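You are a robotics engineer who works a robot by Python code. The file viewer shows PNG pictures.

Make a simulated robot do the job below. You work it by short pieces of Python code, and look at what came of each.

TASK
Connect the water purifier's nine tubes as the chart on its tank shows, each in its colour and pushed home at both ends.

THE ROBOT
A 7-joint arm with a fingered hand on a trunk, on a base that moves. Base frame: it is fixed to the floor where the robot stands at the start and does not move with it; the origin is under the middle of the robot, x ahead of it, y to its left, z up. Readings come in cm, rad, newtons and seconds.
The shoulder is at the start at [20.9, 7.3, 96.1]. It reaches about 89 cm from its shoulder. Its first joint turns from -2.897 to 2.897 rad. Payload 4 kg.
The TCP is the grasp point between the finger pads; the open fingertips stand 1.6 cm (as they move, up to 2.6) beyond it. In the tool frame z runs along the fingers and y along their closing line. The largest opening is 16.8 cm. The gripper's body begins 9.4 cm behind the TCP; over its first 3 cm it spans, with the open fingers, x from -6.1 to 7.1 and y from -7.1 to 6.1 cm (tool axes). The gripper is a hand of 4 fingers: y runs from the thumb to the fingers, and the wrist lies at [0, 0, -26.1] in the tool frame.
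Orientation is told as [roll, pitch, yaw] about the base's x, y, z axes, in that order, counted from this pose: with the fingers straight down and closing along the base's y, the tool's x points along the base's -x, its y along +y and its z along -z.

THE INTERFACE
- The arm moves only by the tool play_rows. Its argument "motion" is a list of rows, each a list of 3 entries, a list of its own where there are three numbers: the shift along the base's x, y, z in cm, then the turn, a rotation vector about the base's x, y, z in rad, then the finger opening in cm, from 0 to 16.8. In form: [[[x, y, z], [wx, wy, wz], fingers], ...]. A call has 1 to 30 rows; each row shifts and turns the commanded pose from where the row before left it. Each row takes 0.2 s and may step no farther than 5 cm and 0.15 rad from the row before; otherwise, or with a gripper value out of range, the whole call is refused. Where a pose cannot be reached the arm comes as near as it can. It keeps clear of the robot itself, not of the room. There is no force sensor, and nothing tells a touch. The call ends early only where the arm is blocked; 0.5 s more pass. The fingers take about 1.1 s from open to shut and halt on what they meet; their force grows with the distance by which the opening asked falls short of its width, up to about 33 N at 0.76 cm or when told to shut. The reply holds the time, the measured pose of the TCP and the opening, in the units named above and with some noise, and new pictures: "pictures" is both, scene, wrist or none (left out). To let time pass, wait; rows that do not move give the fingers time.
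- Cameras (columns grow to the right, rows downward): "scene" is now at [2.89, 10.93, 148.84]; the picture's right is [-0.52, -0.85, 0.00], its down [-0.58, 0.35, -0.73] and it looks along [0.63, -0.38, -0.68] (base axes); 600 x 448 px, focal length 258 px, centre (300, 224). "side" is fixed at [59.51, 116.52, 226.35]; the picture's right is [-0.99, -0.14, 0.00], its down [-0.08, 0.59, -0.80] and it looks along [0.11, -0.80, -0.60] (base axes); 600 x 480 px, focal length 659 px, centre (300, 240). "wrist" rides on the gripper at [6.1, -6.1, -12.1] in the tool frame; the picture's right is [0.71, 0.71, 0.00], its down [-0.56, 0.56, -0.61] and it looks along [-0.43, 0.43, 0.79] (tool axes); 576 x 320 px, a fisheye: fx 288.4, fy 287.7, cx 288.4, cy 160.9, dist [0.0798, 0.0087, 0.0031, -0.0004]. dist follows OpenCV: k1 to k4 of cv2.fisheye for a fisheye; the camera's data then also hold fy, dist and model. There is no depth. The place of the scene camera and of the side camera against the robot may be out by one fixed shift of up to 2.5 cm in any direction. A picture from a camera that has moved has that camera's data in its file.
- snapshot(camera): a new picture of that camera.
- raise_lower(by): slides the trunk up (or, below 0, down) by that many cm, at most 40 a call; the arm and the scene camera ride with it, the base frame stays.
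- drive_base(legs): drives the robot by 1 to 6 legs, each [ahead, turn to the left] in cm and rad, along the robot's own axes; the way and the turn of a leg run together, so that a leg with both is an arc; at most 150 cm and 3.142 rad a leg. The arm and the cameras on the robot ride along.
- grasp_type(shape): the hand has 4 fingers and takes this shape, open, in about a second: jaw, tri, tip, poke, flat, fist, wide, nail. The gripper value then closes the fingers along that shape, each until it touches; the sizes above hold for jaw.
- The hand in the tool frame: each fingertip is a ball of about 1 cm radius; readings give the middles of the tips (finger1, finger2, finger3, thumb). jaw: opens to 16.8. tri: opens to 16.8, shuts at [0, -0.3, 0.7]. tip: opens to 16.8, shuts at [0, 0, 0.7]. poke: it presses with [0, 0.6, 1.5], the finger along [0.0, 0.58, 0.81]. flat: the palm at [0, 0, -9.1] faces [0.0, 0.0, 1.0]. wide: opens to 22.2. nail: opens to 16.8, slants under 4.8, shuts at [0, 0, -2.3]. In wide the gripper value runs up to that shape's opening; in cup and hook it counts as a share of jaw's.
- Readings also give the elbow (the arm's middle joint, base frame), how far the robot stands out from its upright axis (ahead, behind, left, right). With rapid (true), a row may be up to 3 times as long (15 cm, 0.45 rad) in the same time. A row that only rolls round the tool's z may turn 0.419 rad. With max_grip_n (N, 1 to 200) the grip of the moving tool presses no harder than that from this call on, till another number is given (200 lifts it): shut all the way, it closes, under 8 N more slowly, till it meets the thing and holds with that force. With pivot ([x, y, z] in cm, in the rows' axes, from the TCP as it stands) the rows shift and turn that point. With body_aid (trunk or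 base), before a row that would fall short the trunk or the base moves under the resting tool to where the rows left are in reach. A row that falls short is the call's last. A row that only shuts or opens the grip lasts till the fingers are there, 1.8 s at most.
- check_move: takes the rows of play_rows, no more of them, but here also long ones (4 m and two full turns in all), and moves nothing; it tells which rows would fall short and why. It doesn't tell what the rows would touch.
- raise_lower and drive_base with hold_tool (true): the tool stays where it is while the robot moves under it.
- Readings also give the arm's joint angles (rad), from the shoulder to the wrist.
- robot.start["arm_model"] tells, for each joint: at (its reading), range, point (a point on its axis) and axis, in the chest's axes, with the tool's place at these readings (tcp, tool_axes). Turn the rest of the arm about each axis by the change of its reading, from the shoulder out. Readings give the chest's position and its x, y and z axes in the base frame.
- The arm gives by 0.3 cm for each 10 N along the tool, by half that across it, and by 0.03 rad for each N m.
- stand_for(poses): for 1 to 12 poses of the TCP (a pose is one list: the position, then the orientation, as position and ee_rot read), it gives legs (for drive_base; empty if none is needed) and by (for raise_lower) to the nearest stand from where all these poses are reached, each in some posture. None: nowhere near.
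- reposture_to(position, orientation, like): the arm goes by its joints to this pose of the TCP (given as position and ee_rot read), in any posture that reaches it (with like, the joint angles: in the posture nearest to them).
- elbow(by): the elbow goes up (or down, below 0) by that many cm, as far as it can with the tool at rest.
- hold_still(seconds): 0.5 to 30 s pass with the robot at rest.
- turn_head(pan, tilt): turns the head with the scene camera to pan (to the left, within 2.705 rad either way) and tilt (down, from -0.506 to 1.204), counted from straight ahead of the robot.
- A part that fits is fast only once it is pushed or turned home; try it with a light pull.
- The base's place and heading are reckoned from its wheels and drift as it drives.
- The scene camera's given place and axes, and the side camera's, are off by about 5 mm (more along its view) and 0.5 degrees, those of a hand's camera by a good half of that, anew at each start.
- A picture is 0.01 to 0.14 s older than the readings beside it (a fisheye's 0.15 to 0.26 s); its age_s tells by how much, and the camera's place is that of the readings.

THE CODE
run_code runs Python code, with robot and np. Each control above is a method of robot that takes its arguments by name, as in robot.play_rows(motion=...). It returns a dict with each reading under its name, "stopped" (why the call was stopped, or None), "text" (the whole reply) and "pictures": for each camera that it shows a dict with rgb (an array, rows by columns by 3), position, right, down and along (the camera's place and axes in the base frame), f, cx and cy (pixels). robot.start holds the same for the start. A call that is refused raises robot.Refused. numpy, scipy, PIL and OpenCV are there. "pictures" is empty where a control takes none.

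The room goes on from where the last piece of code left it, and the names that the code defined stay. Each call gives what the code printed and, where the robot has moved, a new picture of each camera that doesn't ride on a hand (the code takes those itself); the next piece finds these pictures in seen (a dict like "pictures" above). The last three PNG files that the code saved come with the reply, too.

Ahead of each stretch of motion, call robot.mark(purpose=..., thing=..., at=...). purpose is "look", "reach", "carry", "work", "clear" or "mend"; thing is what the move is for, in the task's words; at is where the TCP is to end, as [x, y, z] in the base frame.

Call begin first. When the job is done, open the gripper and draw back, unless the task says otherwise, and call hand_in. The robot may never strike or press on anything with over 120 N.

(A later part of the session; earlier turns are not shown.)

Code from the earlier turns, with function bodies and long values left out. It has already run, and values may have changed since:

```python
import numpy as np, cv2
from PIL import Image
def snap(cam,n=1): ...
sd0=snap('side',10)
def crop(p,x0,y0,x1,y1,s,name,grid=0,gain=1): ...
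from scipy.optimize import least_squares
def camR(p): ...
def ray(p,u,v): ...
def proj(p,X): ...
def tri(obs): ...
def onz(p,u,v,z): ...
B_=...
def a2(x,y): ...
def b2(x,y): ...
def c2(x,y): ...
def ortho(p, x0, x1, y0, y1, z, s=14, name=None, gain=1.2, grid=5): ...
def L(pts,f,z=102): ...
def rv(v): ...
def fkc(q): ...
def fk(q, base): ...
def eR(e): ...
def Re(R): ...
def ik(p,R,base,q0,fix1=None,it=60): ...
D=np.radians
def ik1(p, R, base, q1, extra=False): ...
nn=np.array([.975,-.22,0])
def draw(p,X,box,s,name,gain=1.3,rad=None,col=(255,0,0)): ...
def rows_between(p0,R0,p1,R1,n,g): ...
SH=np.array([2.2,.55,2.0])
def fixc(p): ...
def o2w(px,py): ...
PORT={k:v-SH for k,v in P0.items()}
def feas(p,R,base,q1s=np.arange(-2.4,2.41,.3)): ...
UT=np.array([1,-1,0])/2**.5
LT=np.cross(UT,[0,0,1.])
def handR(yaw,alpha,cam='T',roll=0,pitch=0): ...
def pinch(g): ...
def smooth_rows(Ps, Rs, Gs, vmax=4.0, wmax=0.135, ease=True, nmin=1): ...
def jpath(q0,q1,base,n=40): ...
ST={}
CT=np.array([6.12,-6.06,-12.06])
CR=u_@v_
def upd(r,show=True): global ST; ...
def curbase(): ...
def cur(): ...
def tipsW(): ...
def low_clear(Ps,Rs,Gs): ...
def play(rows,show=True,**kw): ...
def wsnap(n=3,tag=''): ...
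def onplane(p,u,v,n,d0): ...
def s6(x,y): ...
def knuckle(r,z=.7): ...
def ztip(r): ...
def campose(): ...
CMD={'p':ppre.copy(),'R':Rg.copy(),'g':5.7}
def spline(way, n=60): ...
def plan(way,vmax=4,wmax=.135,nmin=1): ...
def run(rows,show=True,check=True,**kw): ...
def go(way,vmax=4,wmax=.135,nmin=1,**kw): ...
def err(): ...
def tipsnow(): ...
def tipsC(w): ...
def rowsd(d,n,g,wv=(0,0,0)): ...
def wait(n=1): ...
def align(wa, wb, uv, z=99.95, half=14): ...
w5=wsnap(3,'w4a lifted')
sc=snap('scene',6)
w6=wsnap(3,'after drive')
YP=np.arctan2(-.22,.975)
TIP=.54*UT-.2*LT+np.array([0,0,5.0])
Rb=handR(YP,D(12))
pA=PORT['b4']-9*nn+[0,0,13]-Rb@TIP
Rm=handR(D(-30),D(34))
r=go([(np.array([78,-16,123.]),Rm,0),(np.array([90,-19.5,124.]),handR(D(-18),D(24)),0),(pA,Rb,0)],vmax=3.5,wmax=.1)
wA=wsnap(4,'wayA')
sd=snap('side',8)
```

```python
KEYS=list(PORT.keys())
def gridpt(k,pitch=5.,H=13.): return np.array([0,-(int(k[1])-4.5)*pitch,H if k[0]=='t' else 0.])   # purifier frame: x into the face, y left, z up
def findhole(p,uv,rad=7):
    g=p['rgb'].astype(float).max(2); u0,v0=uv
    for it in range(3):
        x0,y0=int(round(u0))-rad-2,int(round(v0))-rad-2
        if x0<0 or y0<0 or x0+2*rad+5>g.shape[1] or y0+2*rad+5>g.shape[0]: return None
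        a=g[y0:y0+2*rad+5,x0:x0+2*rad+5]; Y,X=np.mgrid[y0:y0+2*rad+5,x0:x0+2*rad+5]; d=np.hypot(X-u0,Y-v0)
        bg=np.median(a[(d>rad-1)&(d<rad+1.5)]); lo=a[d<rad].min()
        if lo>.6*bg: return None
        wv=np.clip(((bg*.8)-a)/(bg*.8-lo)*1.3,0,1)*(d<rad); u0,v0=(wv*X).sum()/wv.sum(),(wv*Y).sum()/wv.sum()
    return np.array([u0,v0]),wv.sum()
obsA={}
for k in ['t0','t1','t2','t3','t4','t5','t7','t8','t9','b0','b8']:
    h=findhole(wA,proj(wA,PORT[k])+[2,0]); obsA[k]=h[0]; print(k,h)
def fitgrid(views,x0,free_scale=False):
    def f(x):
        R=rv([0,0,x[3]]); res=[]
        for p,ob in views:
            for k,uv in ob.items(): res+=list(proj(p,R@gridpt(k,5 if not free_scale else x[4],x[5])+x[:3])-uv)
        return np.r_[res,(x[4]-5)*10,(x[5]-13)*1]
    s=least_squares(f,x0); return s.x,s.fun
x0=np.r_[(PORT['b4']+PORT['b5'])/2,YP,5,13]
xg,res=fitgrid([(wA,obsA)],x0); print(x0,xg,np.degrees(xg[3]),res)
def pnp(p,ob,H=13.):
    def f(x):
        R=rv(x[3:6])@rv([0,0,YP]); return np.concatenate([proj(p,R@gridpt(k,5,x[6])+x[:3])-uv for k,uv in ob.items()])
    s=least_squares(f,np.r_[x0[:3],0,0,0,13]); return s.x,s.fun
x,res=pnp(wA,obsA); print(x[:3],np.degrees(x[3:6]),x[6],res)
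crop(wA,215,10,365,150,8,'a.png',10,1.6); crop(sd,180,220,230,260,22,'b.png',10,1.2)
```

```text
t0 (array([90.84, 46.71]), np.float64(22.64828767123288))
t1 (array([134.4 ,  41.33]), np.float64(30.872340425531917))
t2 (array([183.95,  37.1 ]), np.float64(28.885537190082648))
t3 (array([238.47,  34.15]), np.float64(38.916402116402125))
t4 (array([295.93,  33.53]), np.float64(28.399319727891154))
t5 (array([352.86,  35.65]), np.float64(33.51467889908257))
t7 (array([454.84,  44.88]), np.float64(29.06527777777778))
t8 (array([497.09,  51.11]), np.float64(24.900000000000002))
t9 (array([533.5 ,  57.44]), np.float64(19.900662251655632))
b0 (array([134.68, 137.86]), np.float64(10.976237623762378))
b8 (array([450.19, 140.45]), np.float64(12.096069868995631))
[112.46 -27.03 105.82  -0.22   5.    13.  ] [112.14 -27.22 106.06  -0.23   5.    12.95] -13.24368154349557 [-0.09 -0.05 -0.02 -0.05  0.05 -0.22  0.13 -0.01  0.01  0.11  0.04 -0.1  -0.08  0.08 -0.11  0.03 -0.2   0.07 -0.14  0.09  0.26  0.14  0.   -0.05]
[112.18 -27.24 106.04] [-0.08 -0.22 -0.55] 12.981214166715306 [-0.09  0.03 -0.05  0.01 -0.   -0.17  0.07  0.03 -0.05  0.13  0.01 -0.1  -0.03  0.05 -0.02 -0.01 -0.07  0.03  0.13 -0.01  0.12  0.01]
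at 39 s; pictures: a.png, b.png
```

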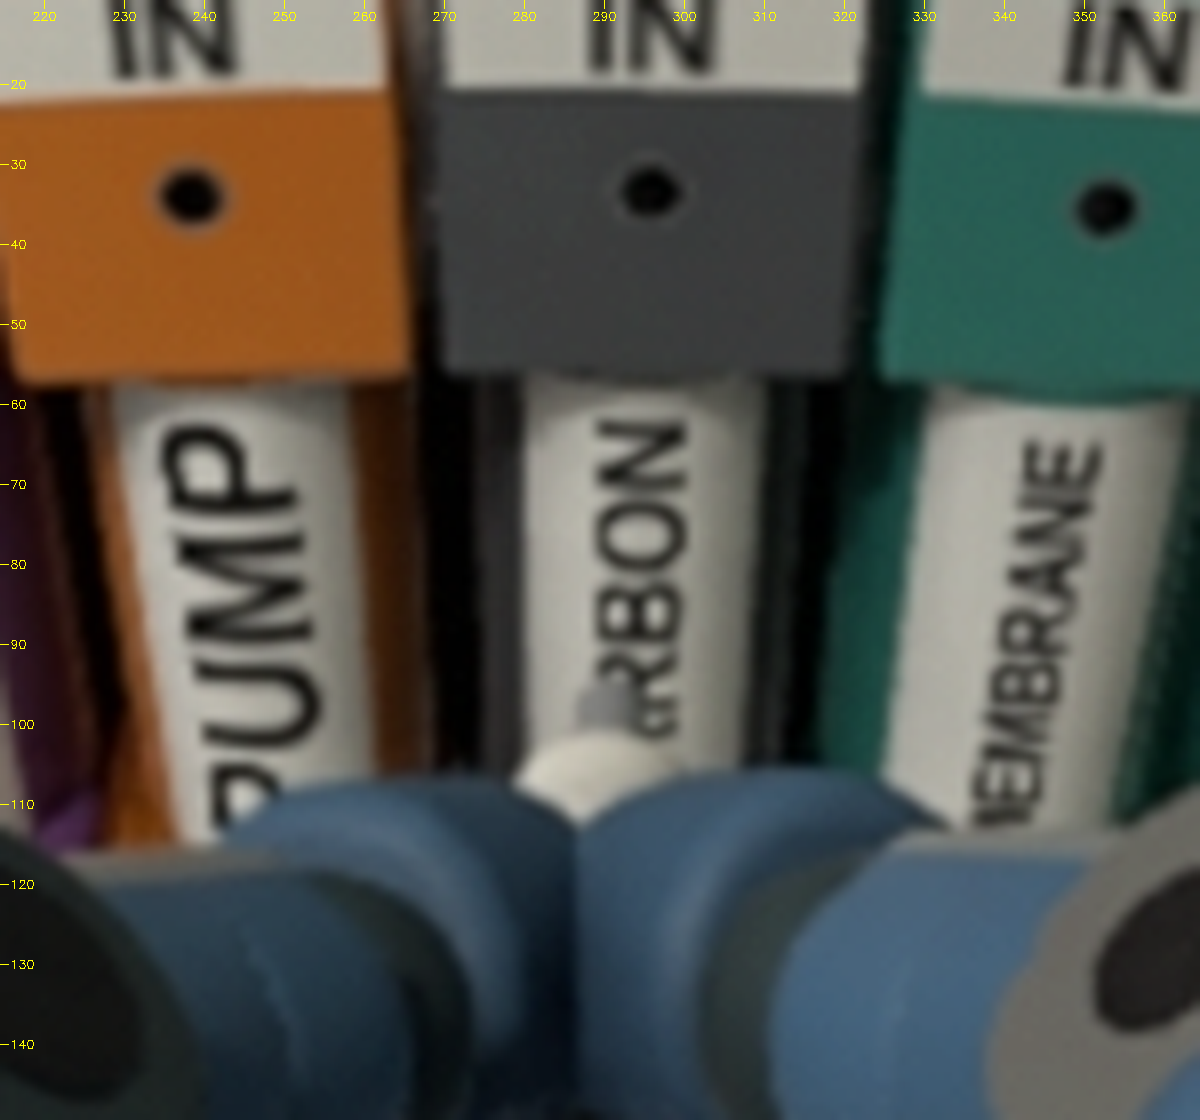

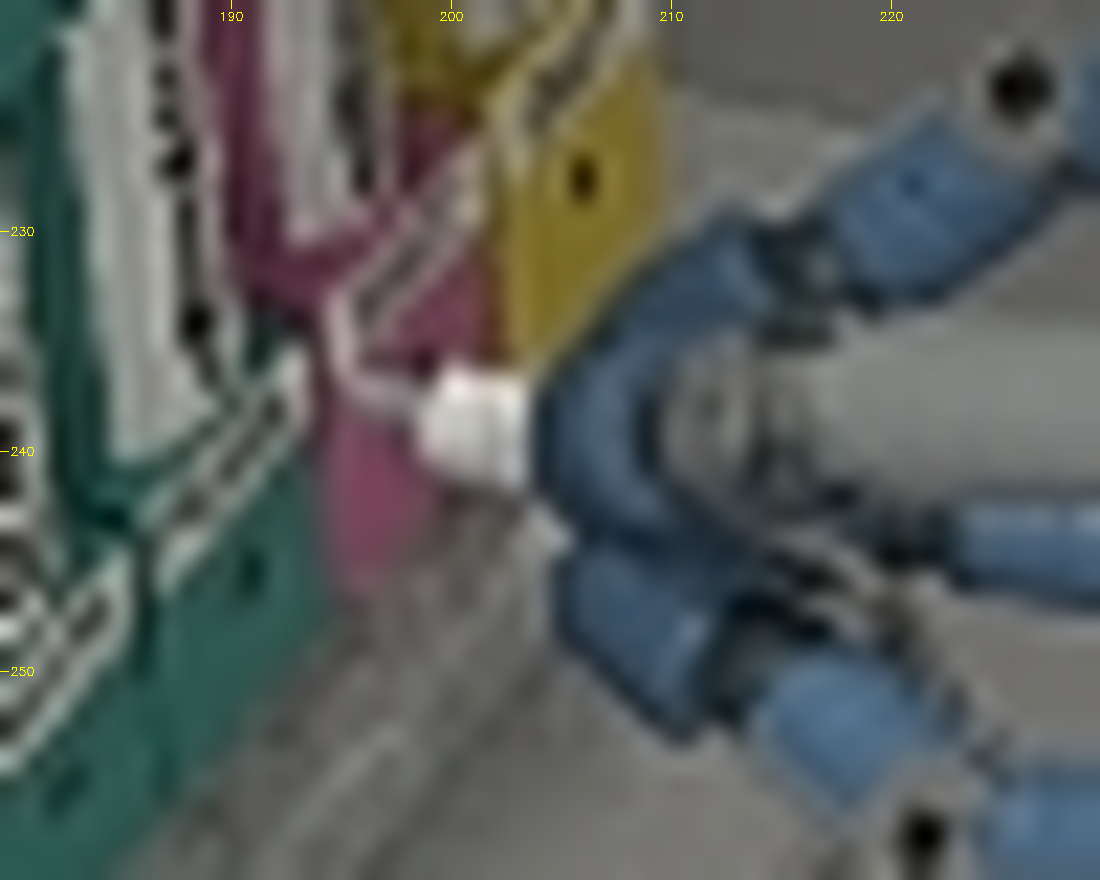

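```python
GO=np.array([112.15,-27.22,106.05]); YP=D(-13.24); RP=rv([0,0,YP]); nn=RP[:,0]; ll=RP[:,1]
PORT={k:RP@gridpt(k)+GO for k in KEYS}
def setcam(p,R,t):
    q=dict(p); q['right'],q['down'],q['along']=R.T; q['position']=t; return q
# side camera against the grid
sobs={}
for k in KEYS:
    uv=np.array([90+B_[k][0]/6-.5,150+B_[k][1]/6-.5]); g=sd0['rgb'].astype(float).mean(2); x0_,y0_=np.round(uv).astype(int)
    a=g[y0_-2:y0_+3,x0_-1:x0_+2]; wv=np.clip(np.median(g[y0_-2:y0_+4,x0_-2:x0_+3])*.95-a,0,None); Y,X=np.mgrid[y0_-2:y0_+3,x0_-1:x0_+2]; sobs[k]=np.array([(wv*X).sum(),(wv*Y).sum()])/wv.sum()
DRIFT=np.array([-.15,.2,0])
extra=[(np.array([72.81,-22.29,99.96])+DRIFT,np.array([311.5,299.9])),(np.array([78.02,-28.27,99.95])+DRIFT,np.array([296.3,284.6]))]
def f(x):
    c=setcam(sd0,rv(x[3:])@camR(sd0),sd0['position']-SH+x[:3])
    return np.r_[np.concatenate([(proj(c,PORT[k])-sobs[k])/.15 for k in KEYS]),np.concatenate([(proj(c,X)-uv)/.7 for X,uv in extra]),x[:3]/1.,x[3:]/.012]
s=least_squares(f,np.zeros(6)); print(s.x[:3],np.degrees(s.x[3:]),np.std(s.fun[:36])*.15,s.fun[36:40]*.7)
SR,SP=rv(s.x[3:])@camR(sd0),sd0['position']-SH+s.x[:3]
def side(n=8): return setcam(snap('side',n),SR,SP)
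def wfix(p,ob,rotsig=.004):
    def f(x):
        c=setcam(p,rv(x[3:])@camR(p),p['position']+x[:3]); return np.r_[np.concatenate([(proj(c,PORT[k])-uv)/.15 for k,uv in ob.items()]),x[:3]/.3,x[3:]/rotsig]
    s=least_squares(f,np.zeros(6),loss='soft_l1',f_scale=2); c=setcam(p,rv(s.x[3:])@camR(p),p['position']+s.x[:3]); c['Rt']=camR(c)@CR.T; c['pt']=c['position']-c['Rt']@CT; c['corr']=s.x; c['res']=np.abs(s.fun[:-6]).max()*.15; return c
wAf=wfix(wA,obsA); sd=setcam(sd,SR,SP); print(wAf['corr'],wAf['res'])
BT=np.array([UT,LT,[0,0,1.]])  # rows: up, left, forward in the tool frame
def inhand(w,X): return BT@(w['Rt'].T@(X-w['pt']))
X,e=tri([(wAf,290.6,98),(sd,196.0,237.3)]); print(X,e,inhand(wAf,X))
X2,e=tri([(wAf,289.8,109.5),(sd,198.8,238.3)]); print(X2,e,inhand(wAf,X2))
```

```text
[0.43 0.75 0.79] [ 0.14  0.18 -0.26] 0.11127280332546649 [-0.38  0.16 -0.51  0.23]
[ 0.06 -0.03  0.14  0.    0.    0.  ] 0.19108818371307734
[104.41 -22.39 118.64] [0.04, 0.04] [ 0.49 -0.22  5.11]
[103.55 -22.15 118.49] [0.1, 0.1] [ 0.15 -0.18  4.27]
at 39 s; pictures: none, as the robot has not moved
```

```python
TIP=BT.T@np.array([.49,-.22,5.11]); Rb=handR(YP+D(2),D(10))
pB=PORT['b4']-2.2*nn-Rb@TIP
r=go([((CMD['p']+pB)/2+1.0*nn,Rb,0),(pB,Rb,0)],vmax=3); run(wait(1),False,False)
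def holes(p,keys=None,rad=8,maxd=6):
    ob={}
    for k in (keys or KEYS):
        uv=proj(p,PORT[k])
        if not(12<uv[0]<564 and 12<uv[1]<308): continue
        h=findhole(p,uv,rad); ex=np.pi*(.31*288/np.linalg.norm(PORT[k]-p['position']))**2*abs((PORT[k]-p['position'])@nn)/np.linalg.norm(PORT[k]-p['position'])
        if h is not None and np.linalg.norm(h[0]-uv)<maxd and .6<h[1]/ex<1.4: ob[k]=h[0]
    return ob
wB=wsnap(4,'pre b4'); ob=holes(wB); print(ob.keys()); wB=wfix(wB,ob); print(wB['corr'],wB['res'],wB['pt']-CMD['p'])
draw(wB,np.vstack([[PORT[k] for k in ob],wB['pt']+wB['Rt']@TIP]),(100,20,480,180),3,'a.png',1.5)
draw(wB,[wB['pt']+wB['Rt']@TIP],(260,60,320,120),10,'c.png',1.8,rad=.25)
sd=side(10); draw(sd,[wB['pt']+wB['Rt']@TIP],(160,245,210,285),14,'b.png',1.3)
```

```text
t 40.6 p [105.62, -23.16, 106.31] e [-1.321, 0.774, 1.55] g 0.01 q [-0.469, 0.789, 0.834, 1.377, -0.143, -0.457, 2.265] chest [14.82, -11.33, 110.19]  
dict_keys(['b2', 'b3', 'b4', 'b5', 'b6'])
[ 0.02  0.07  0.12 -0.   -0.   -0.  ] 0.0493869488778671 [ 0.08  0.13 -0.04]
at 41 s; pictures: scene, side, a.png, c.png, b.png
```

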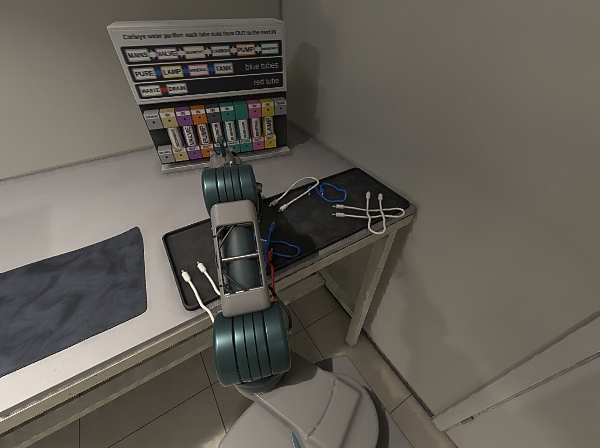

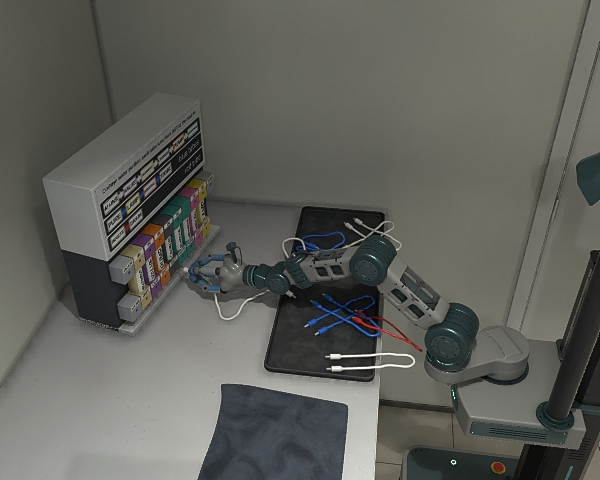

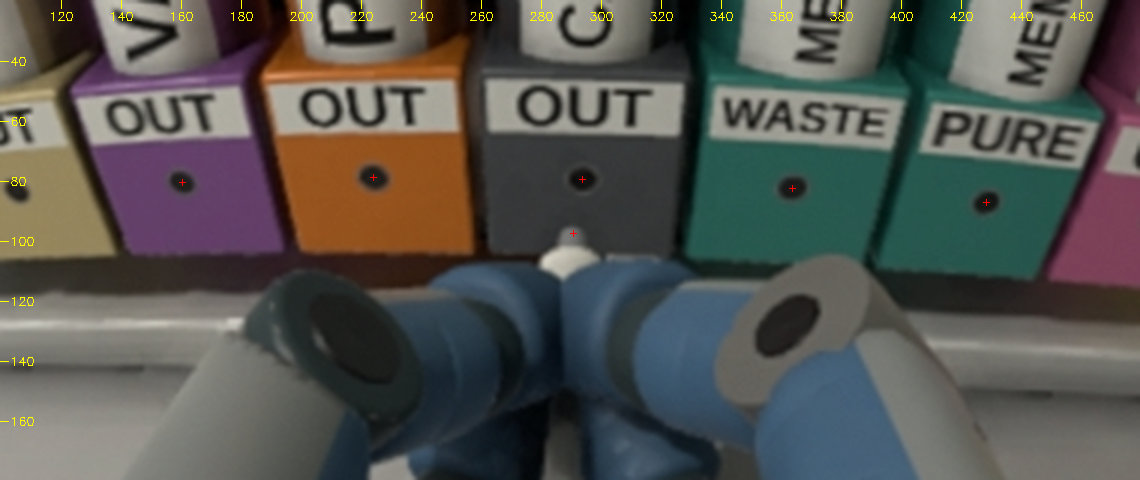

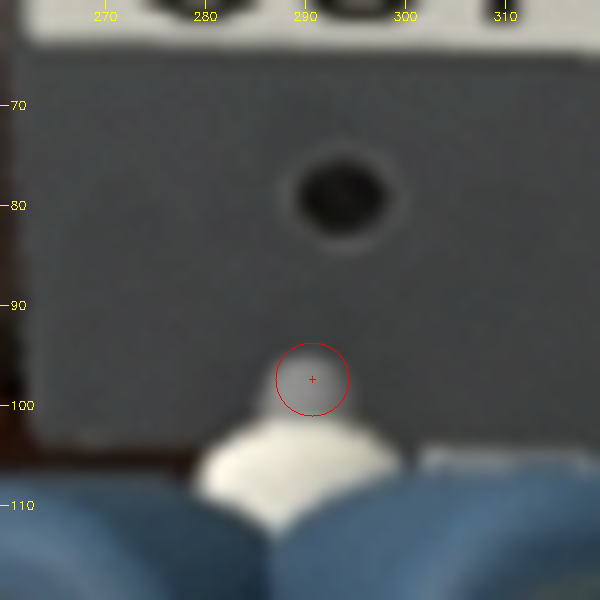

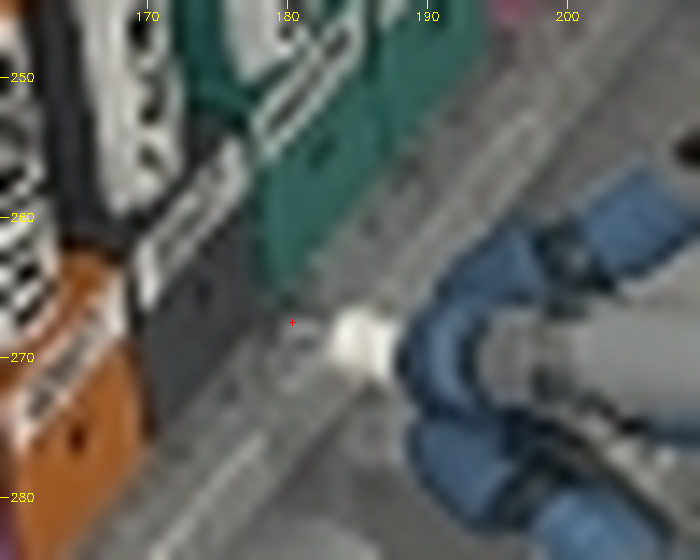

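```python
def pf(X,k): return RP.T@(X-PORT[k])
X,e=tri([(wB,290.1,98.2),(sd,180.7,268.0)]); print(pf(X,'b4'),e,inhand(wB,X))
TIP=wB['Rt'].T@(X-wB['pt'])
d=PORT['b4']-.55*nn-X
r=run(rowsd(d,2,0)+wait(2))
wC=wsnap(4,'near b4'); ob=holes(wC); print(ob.keys()); wC=wfix(wC,ob); print(wC['corr'],wC['res'],wC['pt']-CMD['p']); Xp=wC['pt']+wC['Rt']@TIP; print(pf(Xp,'b4'))
draw(wC,[Xp,PORT['b4']],(265,70,315,120),10,'c.png',1.8,rad=[.25,.31])
sd=side(10); draw(sd,[Xp,PORT['b4']],(160,250,200,280),14,'b.png',1.3)
```

```text
[-2.26  0.2  -0.09] [0.04, 0.04] [ 0.44 -0.16  5.01]
t 41.9 p [107.2, -23.69, 106.45] e [-1.321, 0.775, 1.551] g 0.01 q [-0.431, 0.738, 0.878, 1.29, -0.129, -0.415, 2.279] chest [14.84, -11.34, 110.19]  
dict_keys(['b2', 'b3', 'b5', 'b6'])
[-0.06 -0.03  0.18 -0.   -0.    0.  ] 0.03721494911907541 [-0.01  0.14  0.03]
[-0.65 -0.01  0.06]
at 42 s; pictures: scene, side, c.png, b.png
```

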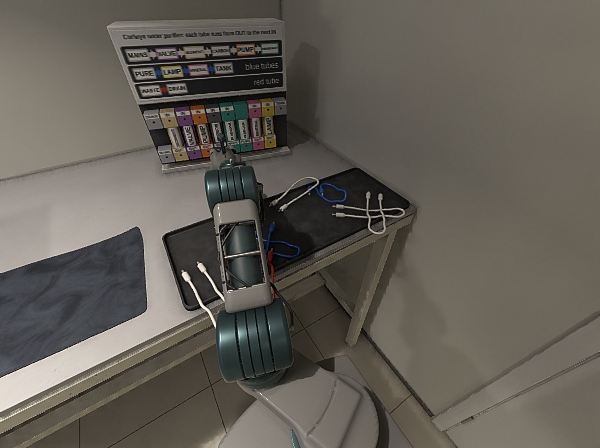

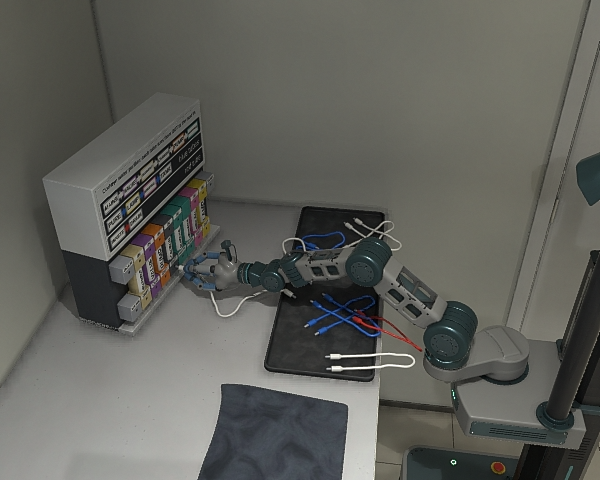

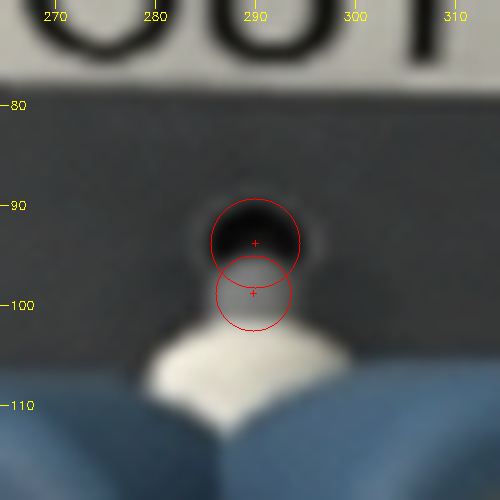

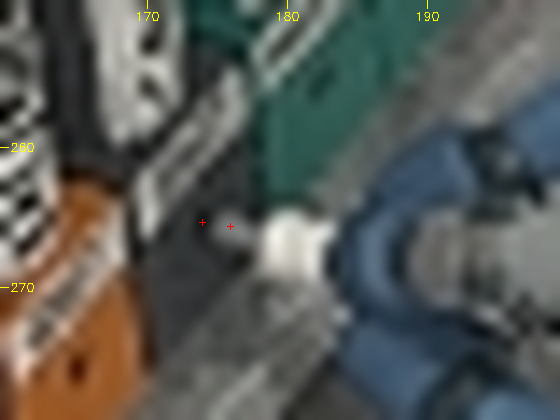

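```python
def see(k,tag='',name='a.png',extra=None):
    w=wsnap(4,tag); ob=holes(w,[x for x in KEYS if x!=k]); 
    if len(ob)>=2: w=wfix(w,ob)
    Xp=w['pt']+w['Rt']@TIP; print(tag,list(ob),'res',round(w.get('res',-1),2),'tip',pf(Xp,k),'off cmd',RP.T@(w['pt']-CMD['p']),ST['fingertips'])
    draw(w,[Xp,PORT[k]],(255,65,325,135),8,'_1.png',1.8,rad=[.25,.31])
    sd=side(10); u=np.round(proj(sd,PORT[k])).astype(int); draw(sd,[Xp,PORT[k]],(u[0]-12,u[1]-20,u[0]+28,u[1]+20),14,'_2.png',1.3)
    import os
    Image.fromarray(np.hstack([np.array(Image.open('_1.png')),np.array(Image.open('_2.png'))])).save(name); os.remove('_1.png'); os.remove('_2.png')
    return w,sd
robot.mark(purpose='work',thing='white tube',at=[float(x) for x in CMD['p']+2*nn])
r=run(rowsd(1.3*nn+[0,0,-.03],3,0)+wait(2))
w,sd=see('b4','in 1.3')
```

```text
t 43.0 p [108.29, -24.08, 106.37] e [-1.318, 0.772, 1.552] g 0.01 q [-0.4, 0.696, 0.915, 1.222, -0.115, -0.382, 2.29] chest [14.76, -11.37, 110.11]  
in 1.3 ['b2', 'b3', 'b6'] res 0.03 tip [ 0.58 -0.07  0.01] off cmd [-0.12  0.08  0.  ] [[0.9, 0.11, 0.69], [0.03, 1.4, 0.79], [-1.33, -0.07, 0.72], [0.01, -0.8, 0.85]]
at 43 s; pictures: scene, side, a.png
```

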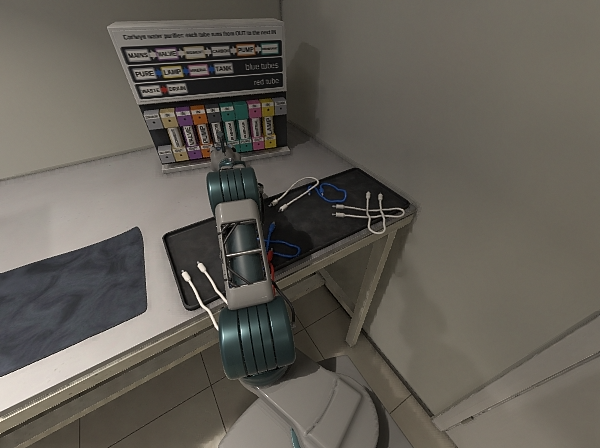

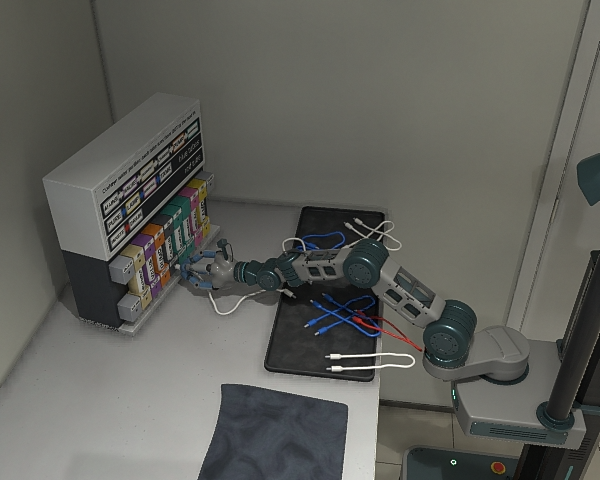

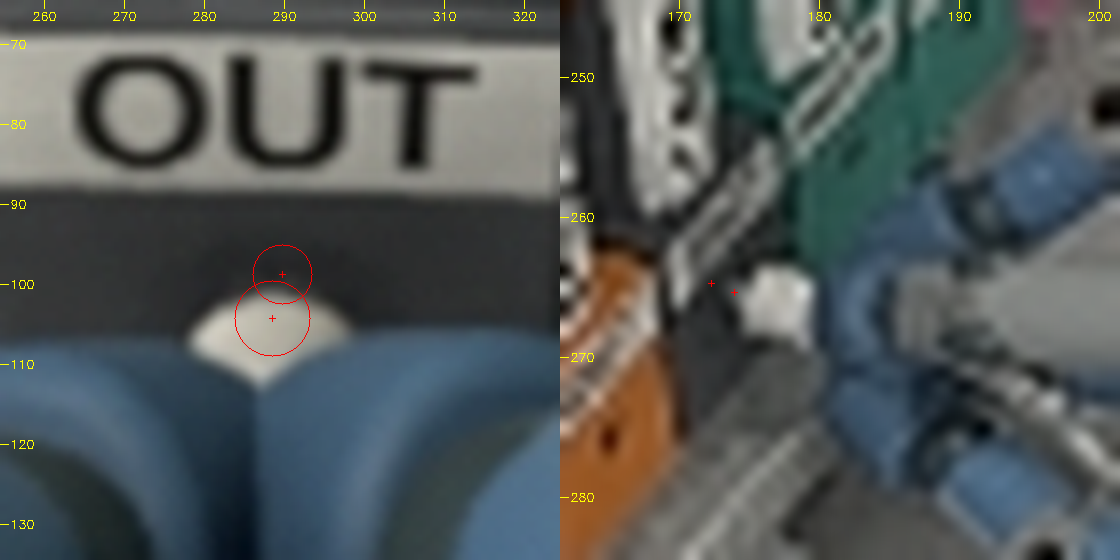

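```python
r=run(rowsd(.9*nn,3,0)+wait(2))
w,sd=see('b4','home')
```

```text
t 44.1 p [108.98, -24.06, 106.45] e [-1.317, 0.771, 1.554] g 0.01 q [-0.382, 0.668, 0.937, 1.178, -0.105, -0.361, 2.299] chest [14.71, -11.36, 110.16]  
home ['b2', 'b6'] res 0.0 tip [1.23 0.03 0.04] off cmd [-0.37  0.18  0.04] [[0.9, 0.11, 0.69], [0.03, 1.4, 0.79], [-1.33, -0.07, 0.72], [-0.06, -0.73, 0.69]]
at 44 s; pictures: scene, side, a.png
```

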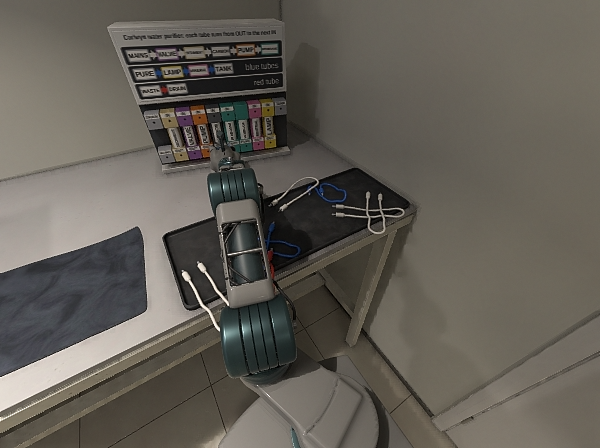

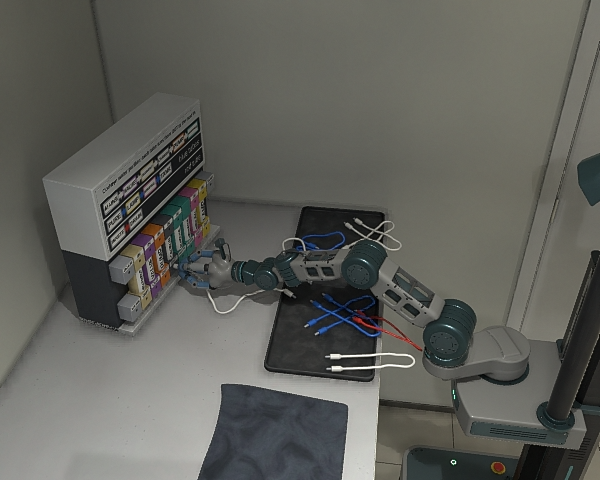

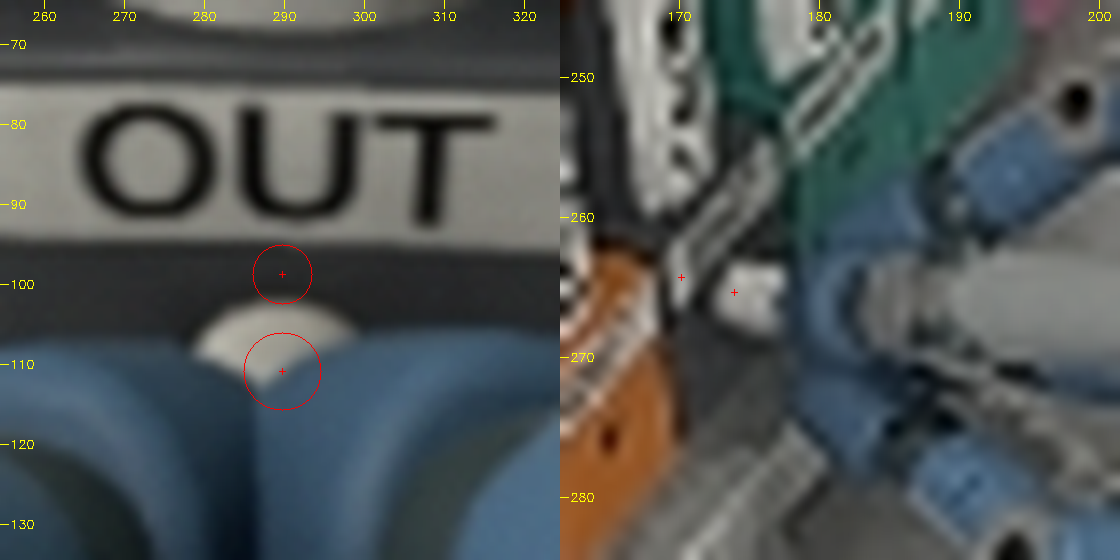

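```python
r=run(rowsd(-.75*nn,2,0)+wait(2))
w,sd=see('b4','pull')
```

```text
t 45.0 p [108.86, -23.91, 106.41] e [-1.324, 0.773, 1.551] g 0.01 q [-0.391, 0.681, 0.925, 1.199, -0.108, -0.374, 2.295] chest [14.95, -11.33, 110.1]  
pull ['b2', 'b6'] res 0.01 tip [1.08 0.04 0.09] off cmd [0.23 0.17 0.08] [[0.9, 0.11, 0.69], [0.03, 1.4, 0.79], [-1.33, -0.07, 0.72], [-0.06, -0.73, 0.69]]
at 46 s; pictures: scene, side, a.png
```

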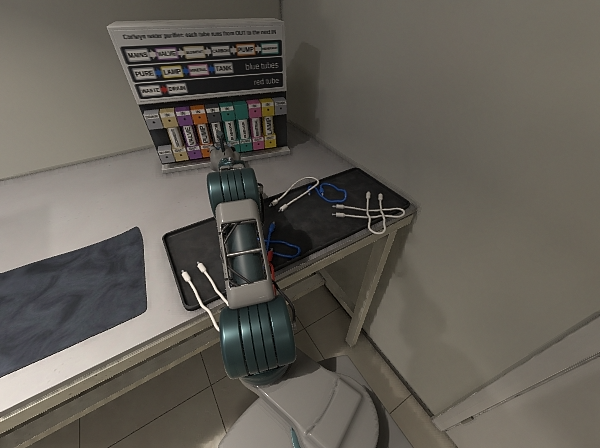

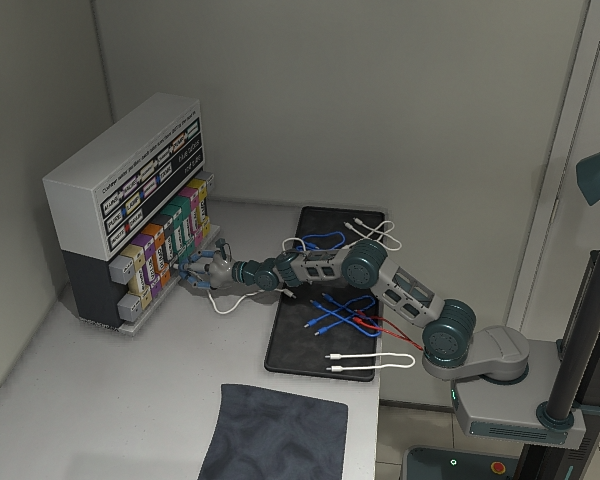

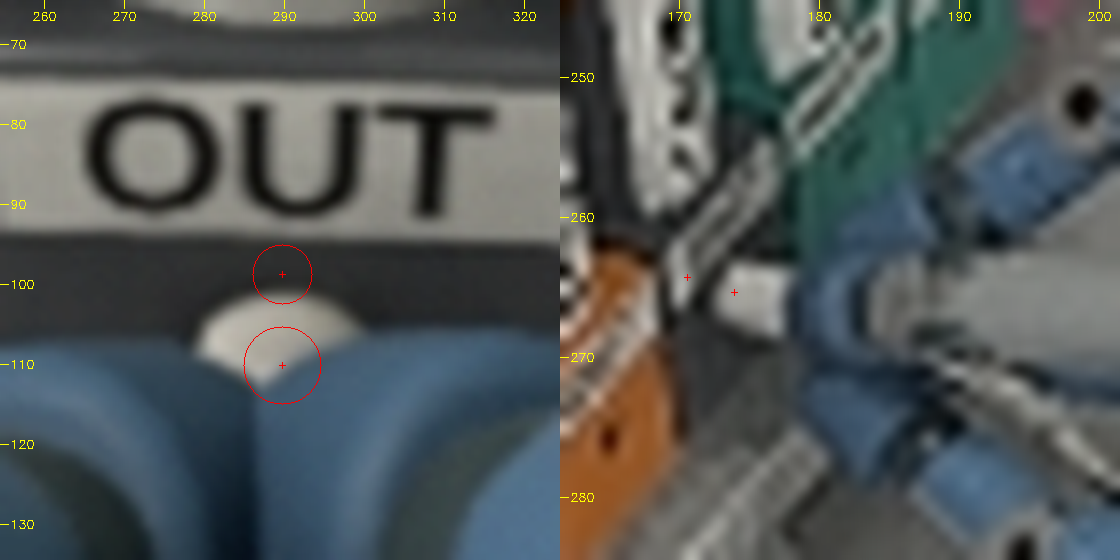

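```python
robot.mark(purpose='clear',thing='white tube',at=[float(x) for x in CMD['p']-4*nn+[0,0,7]])
r=run(rowsd(.25*nn,1,4.5)+rowsd([0,0,0],1,4.5),max_grip_n=15)
r=go([(CMD['p']-1.5*nn+[0,0,2.5],CMD['R'],4.5),(CMD['p']-7*nn+[0,0,8],handR(YP,D(25)),4.5)],vmax=3.5)
sd=side(8); sc=snap('scene',6); w=wsnap(2,'retreat')
ortho(sd,72,118,-42,0,100,20,'a.png',1.1); crop(w,0,0,576,320,1.5,'b.png',20,1.3)
```

```text
t 47.3 p [109.04, -23.94, 106.34] e [-1.318, 0.772, 1.553] g 4.41 q [-0.387, 0.675, 0.93, 1.19, -0.106, -0.37, 2.297] chest [14.92, -11.33, 110.1]  
t 49.0 p [102.04, -22.23, 114.49] e [-0.988, 0.701, 1.74] g 4.48 q [-0.445, 0.73, 0.538, 1.346, -0.058, 0.12, 2.335] chest [14.92, -11.32, 110.1]
at 49 s; pictures: scene, side, a.png, b.png
```

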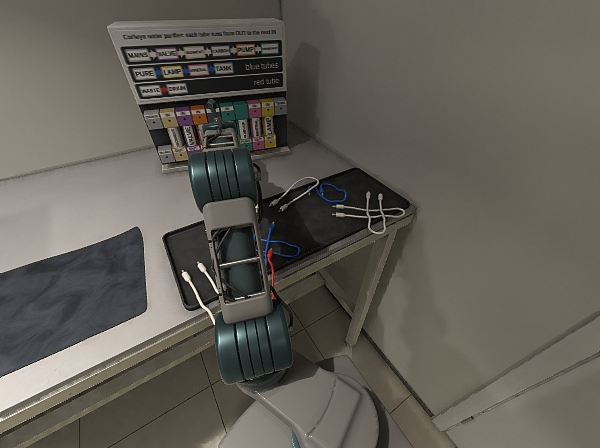

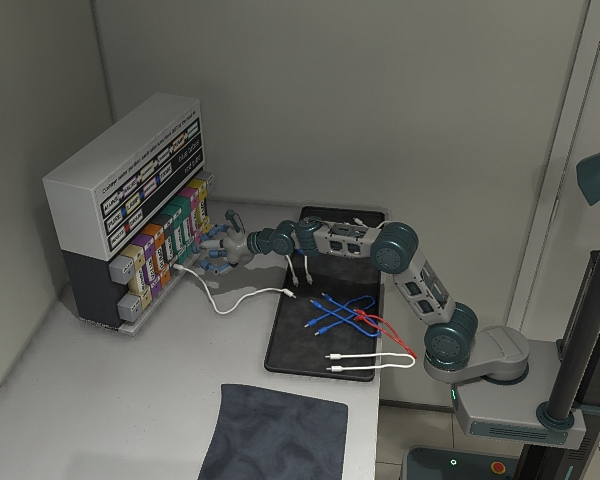

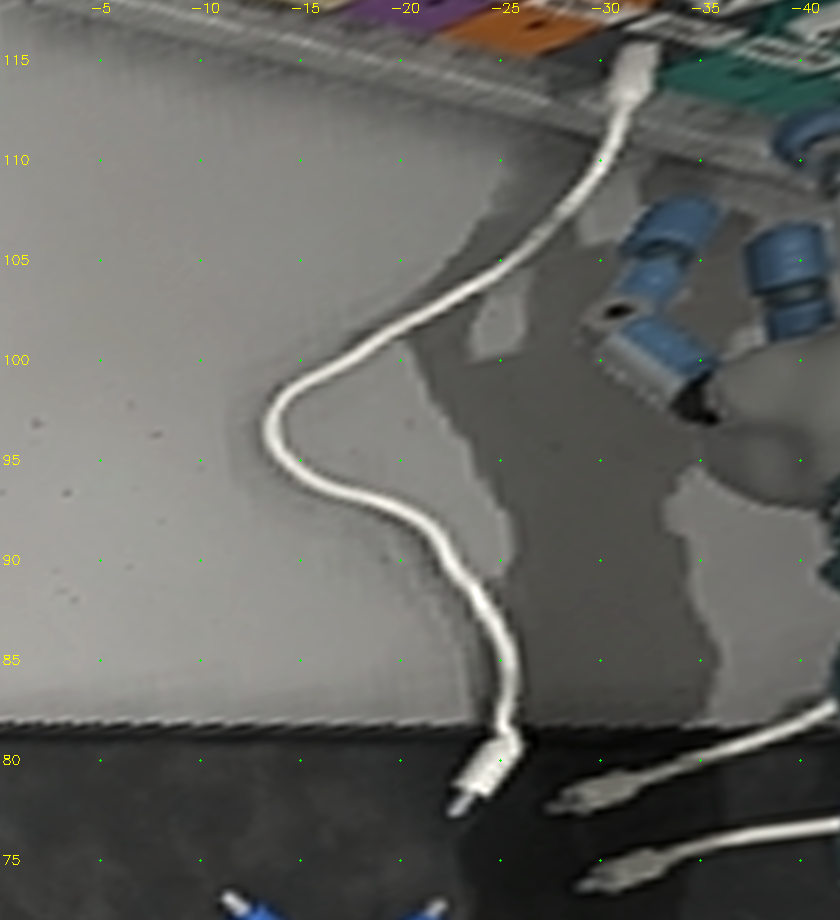

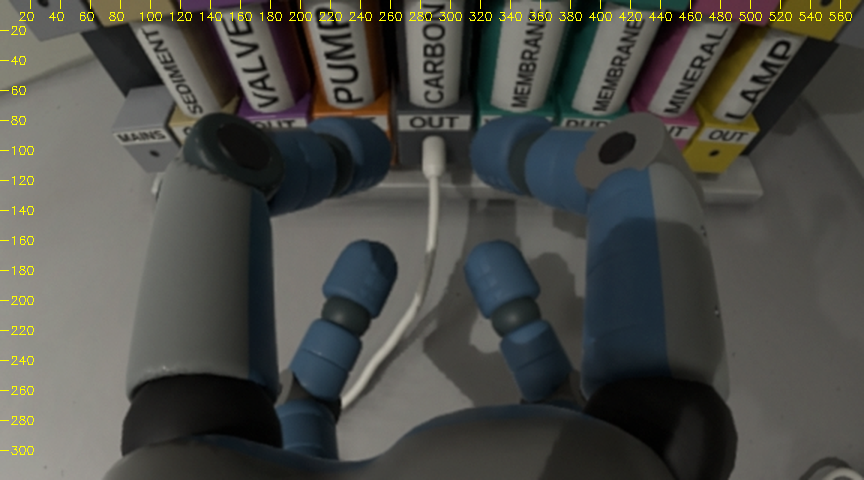

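```python
Rv=handR(D(6),D(82)); Gp=np.array([85.3,-24.9,100.3])
robot.mark(purpose='reach',thing='white tube',at=[float(x) for x in Gp+[0,0,.7]])
r=go([(np.array([92,-23.5,112.]),handR(D(-3),D(55)),4.5),(Gp-Rv[:,2]*4.2,Rv,4.5)],vmax=3.5,wmax=.14)
run(wait(1),False,False)
w=wsnap(3,'vert'); sd=side(8); draw(w,np.vstack([Gp,tipsC(w)]),(140,20,440,300),3,'a.png',1.3,rad=[.3,.9,.9,.9,.9]); crop(sd,230,250,320,320,10,'b.png',10,1.1); print(err())
```

```text
t 51.2 p [84.66, -24.91, 104.54] e [-0.102, 0.102, 2.46] g 4.48 q [-0.12, 0.504, 0.606, 1.07, -0.29, 1.33, 2.142] chest [14.9, -11.29, 110.1]  
(array([-0.01,  0.12, -0.06]), array([ 0., -0.,  0.]))
at 52 s; pictures: scene, side, a.png, b.png
```

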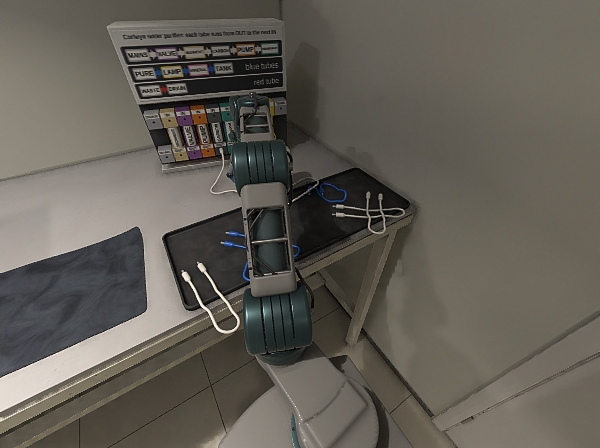

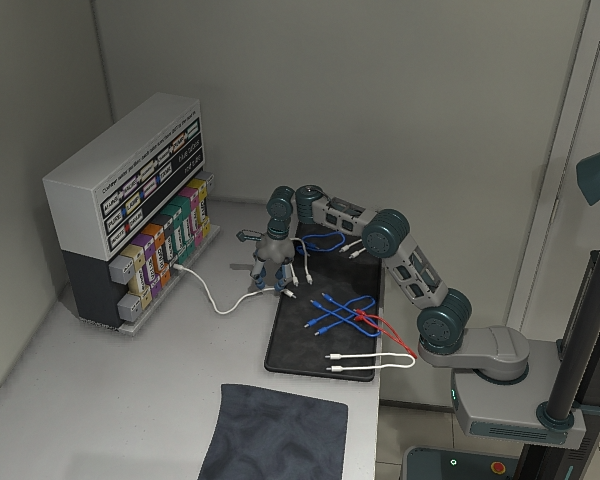

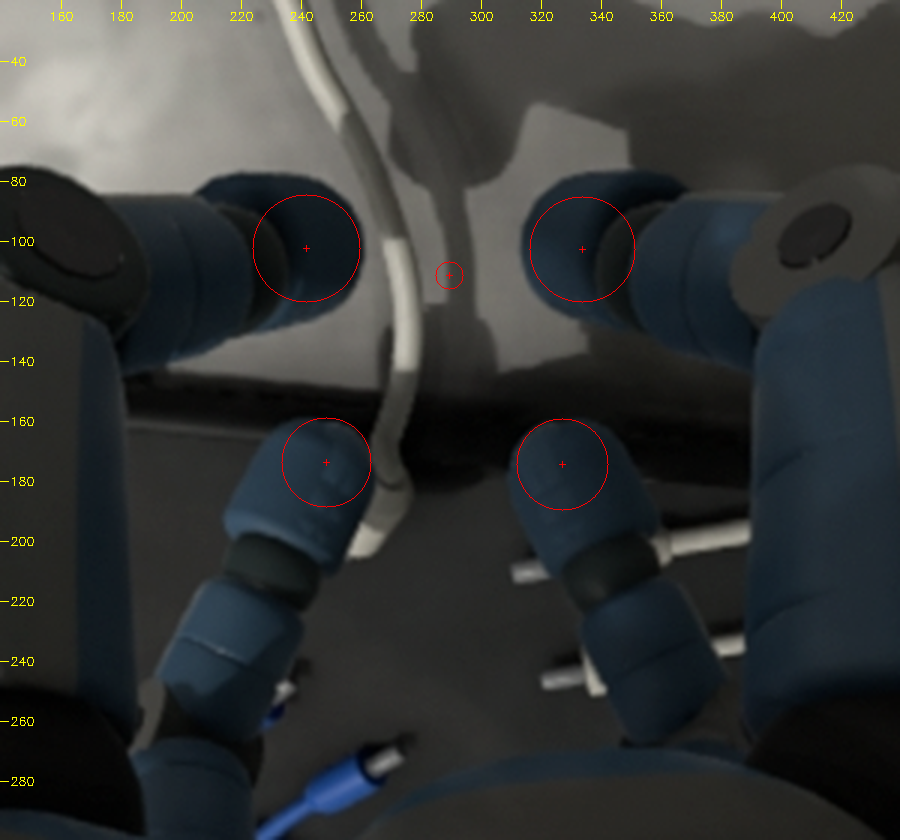

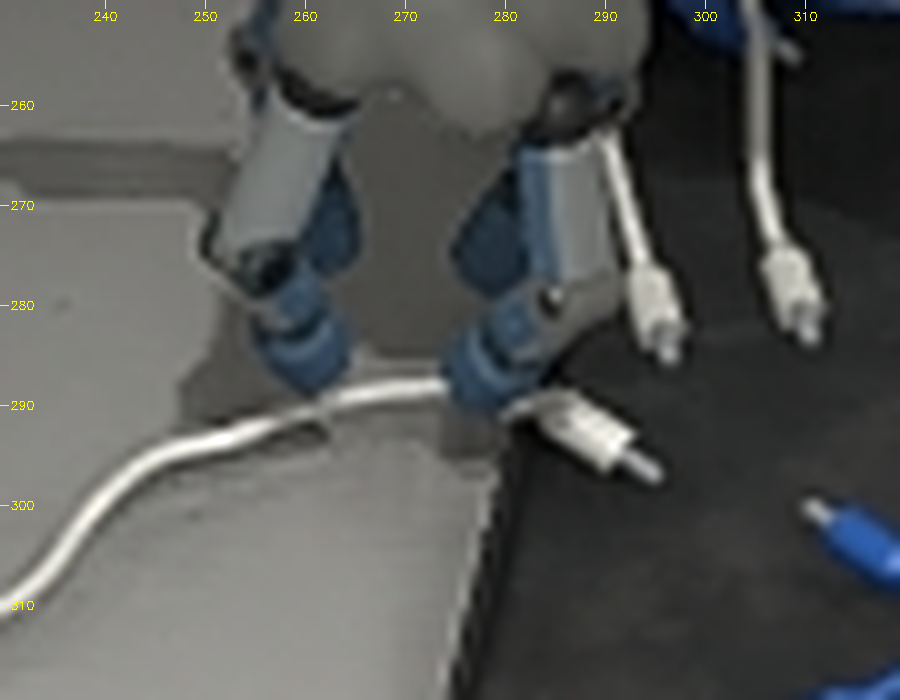

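```python
def curve(w,uvs,sd,poly,dr=(8,45)):
    poly=np.array(poly,float); dense=np.vstack([np.linspace(a,b,30) for a,b in zip(poly[:-1],poly[1:])]); out=[]
    for uv in uvs:
        o,d=ray(w,*uv); X=o+np.outer(np.arange(dr[0],dr[1],.02),d); pp=proj(sd,X); dd=np.linalg.norm(pp[:,None]-dense[None],axis=2).min(1); out.append(X[dd.argmin()])
    return np.array(out)
C=curve(w,[(252,55),(264,80),(271.5,100),(275,120),(274.5,143),(269.5,165),(271,180)],sd,[(238,302),(245,294.8),(253,293),(262,289.7),(268,288.3),(274,288),(280,290.2),(285,290)])
print(C)
```

```text
[[ 88.69 -22.38 100.81]
 [ 87.32 -23.19 100.98]
 [ 86.18 -23.74 101.1 ]
 [ 84.99 -24.06 101.25]
 [ 83.49 -24.16 101.37]
 [ 81.64 -23.96 101.01]
 [ 80.47 -24.16 101.04]]
at 52 s; pictures: none, as the robot has not moved
```

```python
Rv=handR(D(10),D(83)); Gp=np.array([85.3,-24.0,101.25]); pg=Gp-.7*Rv[:,2]
r=go([(pg+[0,0,1.5],Rv,3.8),(pg,Rv,3.8)],vmax=2.5,show=False)
r=run(rowsd([0,0,0],1,0),max_grip_n=12); print(ST['fingertips'])
robot.mark(purpose='carry',thing='white tube',at=[95,-30,102])
def RZ(R,a): return R@rv([0,0,a])
way=[]
for t,(x,y,z,al) in zip((.12,.35,.6,.8,1),[(85.8,-24.8,104,82),(87.3,-27,104.5,78),(90,-29.3,104.3,73),(92.5,-30.3,103.8,69),(95,-30.3,102.2,66)]):
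    way.append((np.array([x,y,z]),RZ(handR(D(10-12*t),D(al)),-D(197)*t),0))
Ps,Rs,Gs=spline([(CMD['p'],CMD['R'],0)]+way,120); rows=smooth_rows(Ps,Rs,Gs,3,.145); print(len(rows))
r=run(rows); print(ST['fingertips'])
sd=side(8); w=wsnap(2,'turned'); crop(sd,170,230,310,330,7,'a.png',10,1.1); crop(w,0,0,576,320,1.5,'b.png',20,1.3)
```

```text
t 54.0 p [85.34, -24.07, 101.83] e [-0.091, 0.088, 2.527] g 0.02 q [-0.187, 0.565, 0.668, 1.056, -0.26, 1.304, 2.051] chest [14.91, -11.33, 110.06]  
[[1.47, 0.03, 1.09], [0.07, 1.62, 0.87], [-1.47, -0.01, 0.87], [0.04, -1.32, 0.77]]
24
t 59.5 p [94.96, -30.12, 102.1] e [0.207, -0.366, -0.558] g 0.01 q [-0.066, 0.559, 1.15, 0.227, -0.806, 1.311, -0.726] chest [14.93, -11.42, 109.92]  
[[1.47, 0.01, 1.06], [0.04, 1.38, 0.8], [-1.18, 0.0, 0.84], [-0.03, -1.03, 0.64]]
at 62 s; pictures: scene, side, a.png, b.png
```

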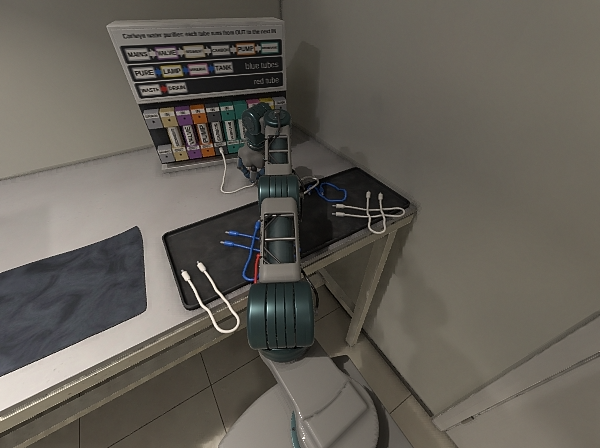

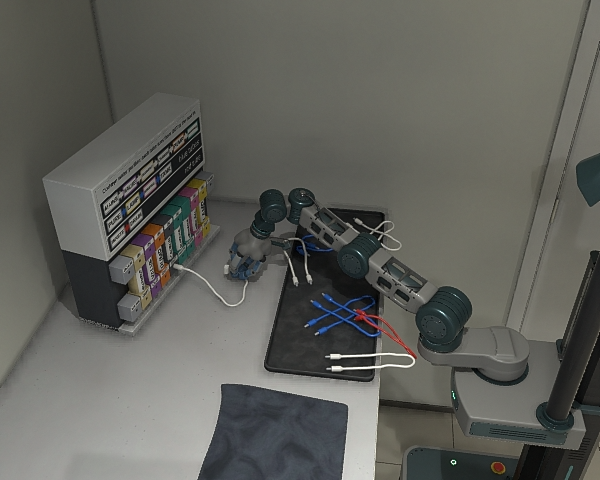

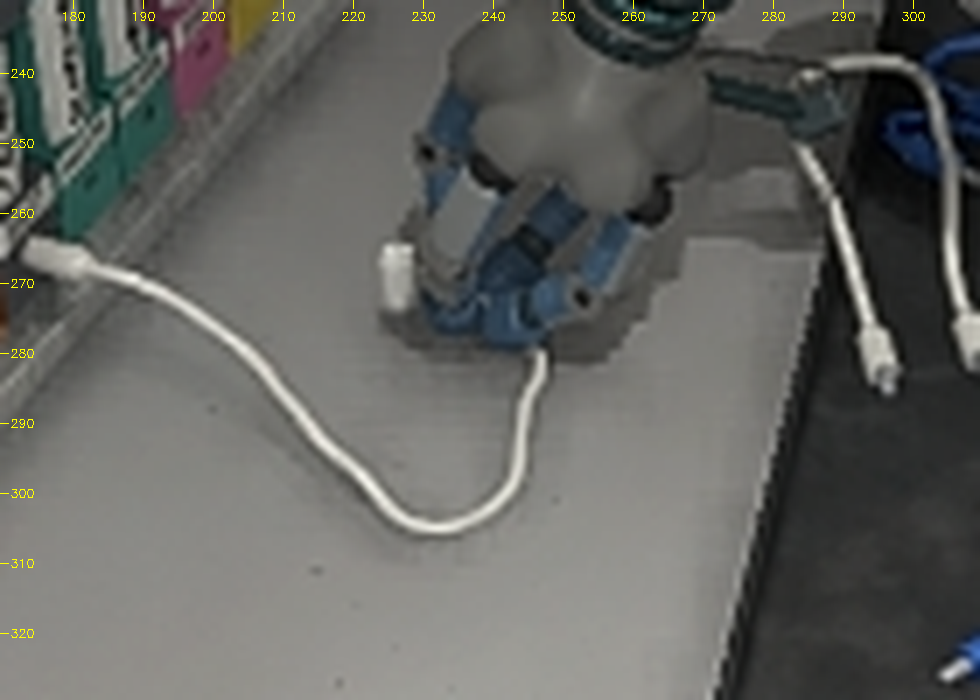

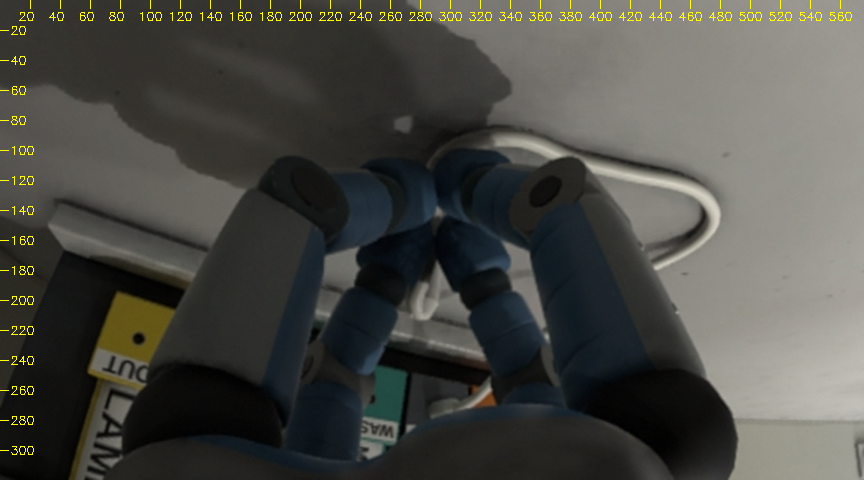

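```python
w=wsnap(4,'turned'); sd=side(12); crop(w,255,150,325,230,8,'a.png',10,2); crop(sd,212,250,252,290,14,'b.png',10,1.2); print(err(),tipsC(w))
```

```text
(array([-0.14, -0.06, -0.15]), array([ 0.,  0., -0.])) [[ 94.13 -29.63 100.56]
 [ 95.78 -29.15 101.58]
 [ 96.13 -30.96 101.7 ]
 [ 94.66 -31.27 101.28]]
at 65 s; pictures: a.png, b.png
```

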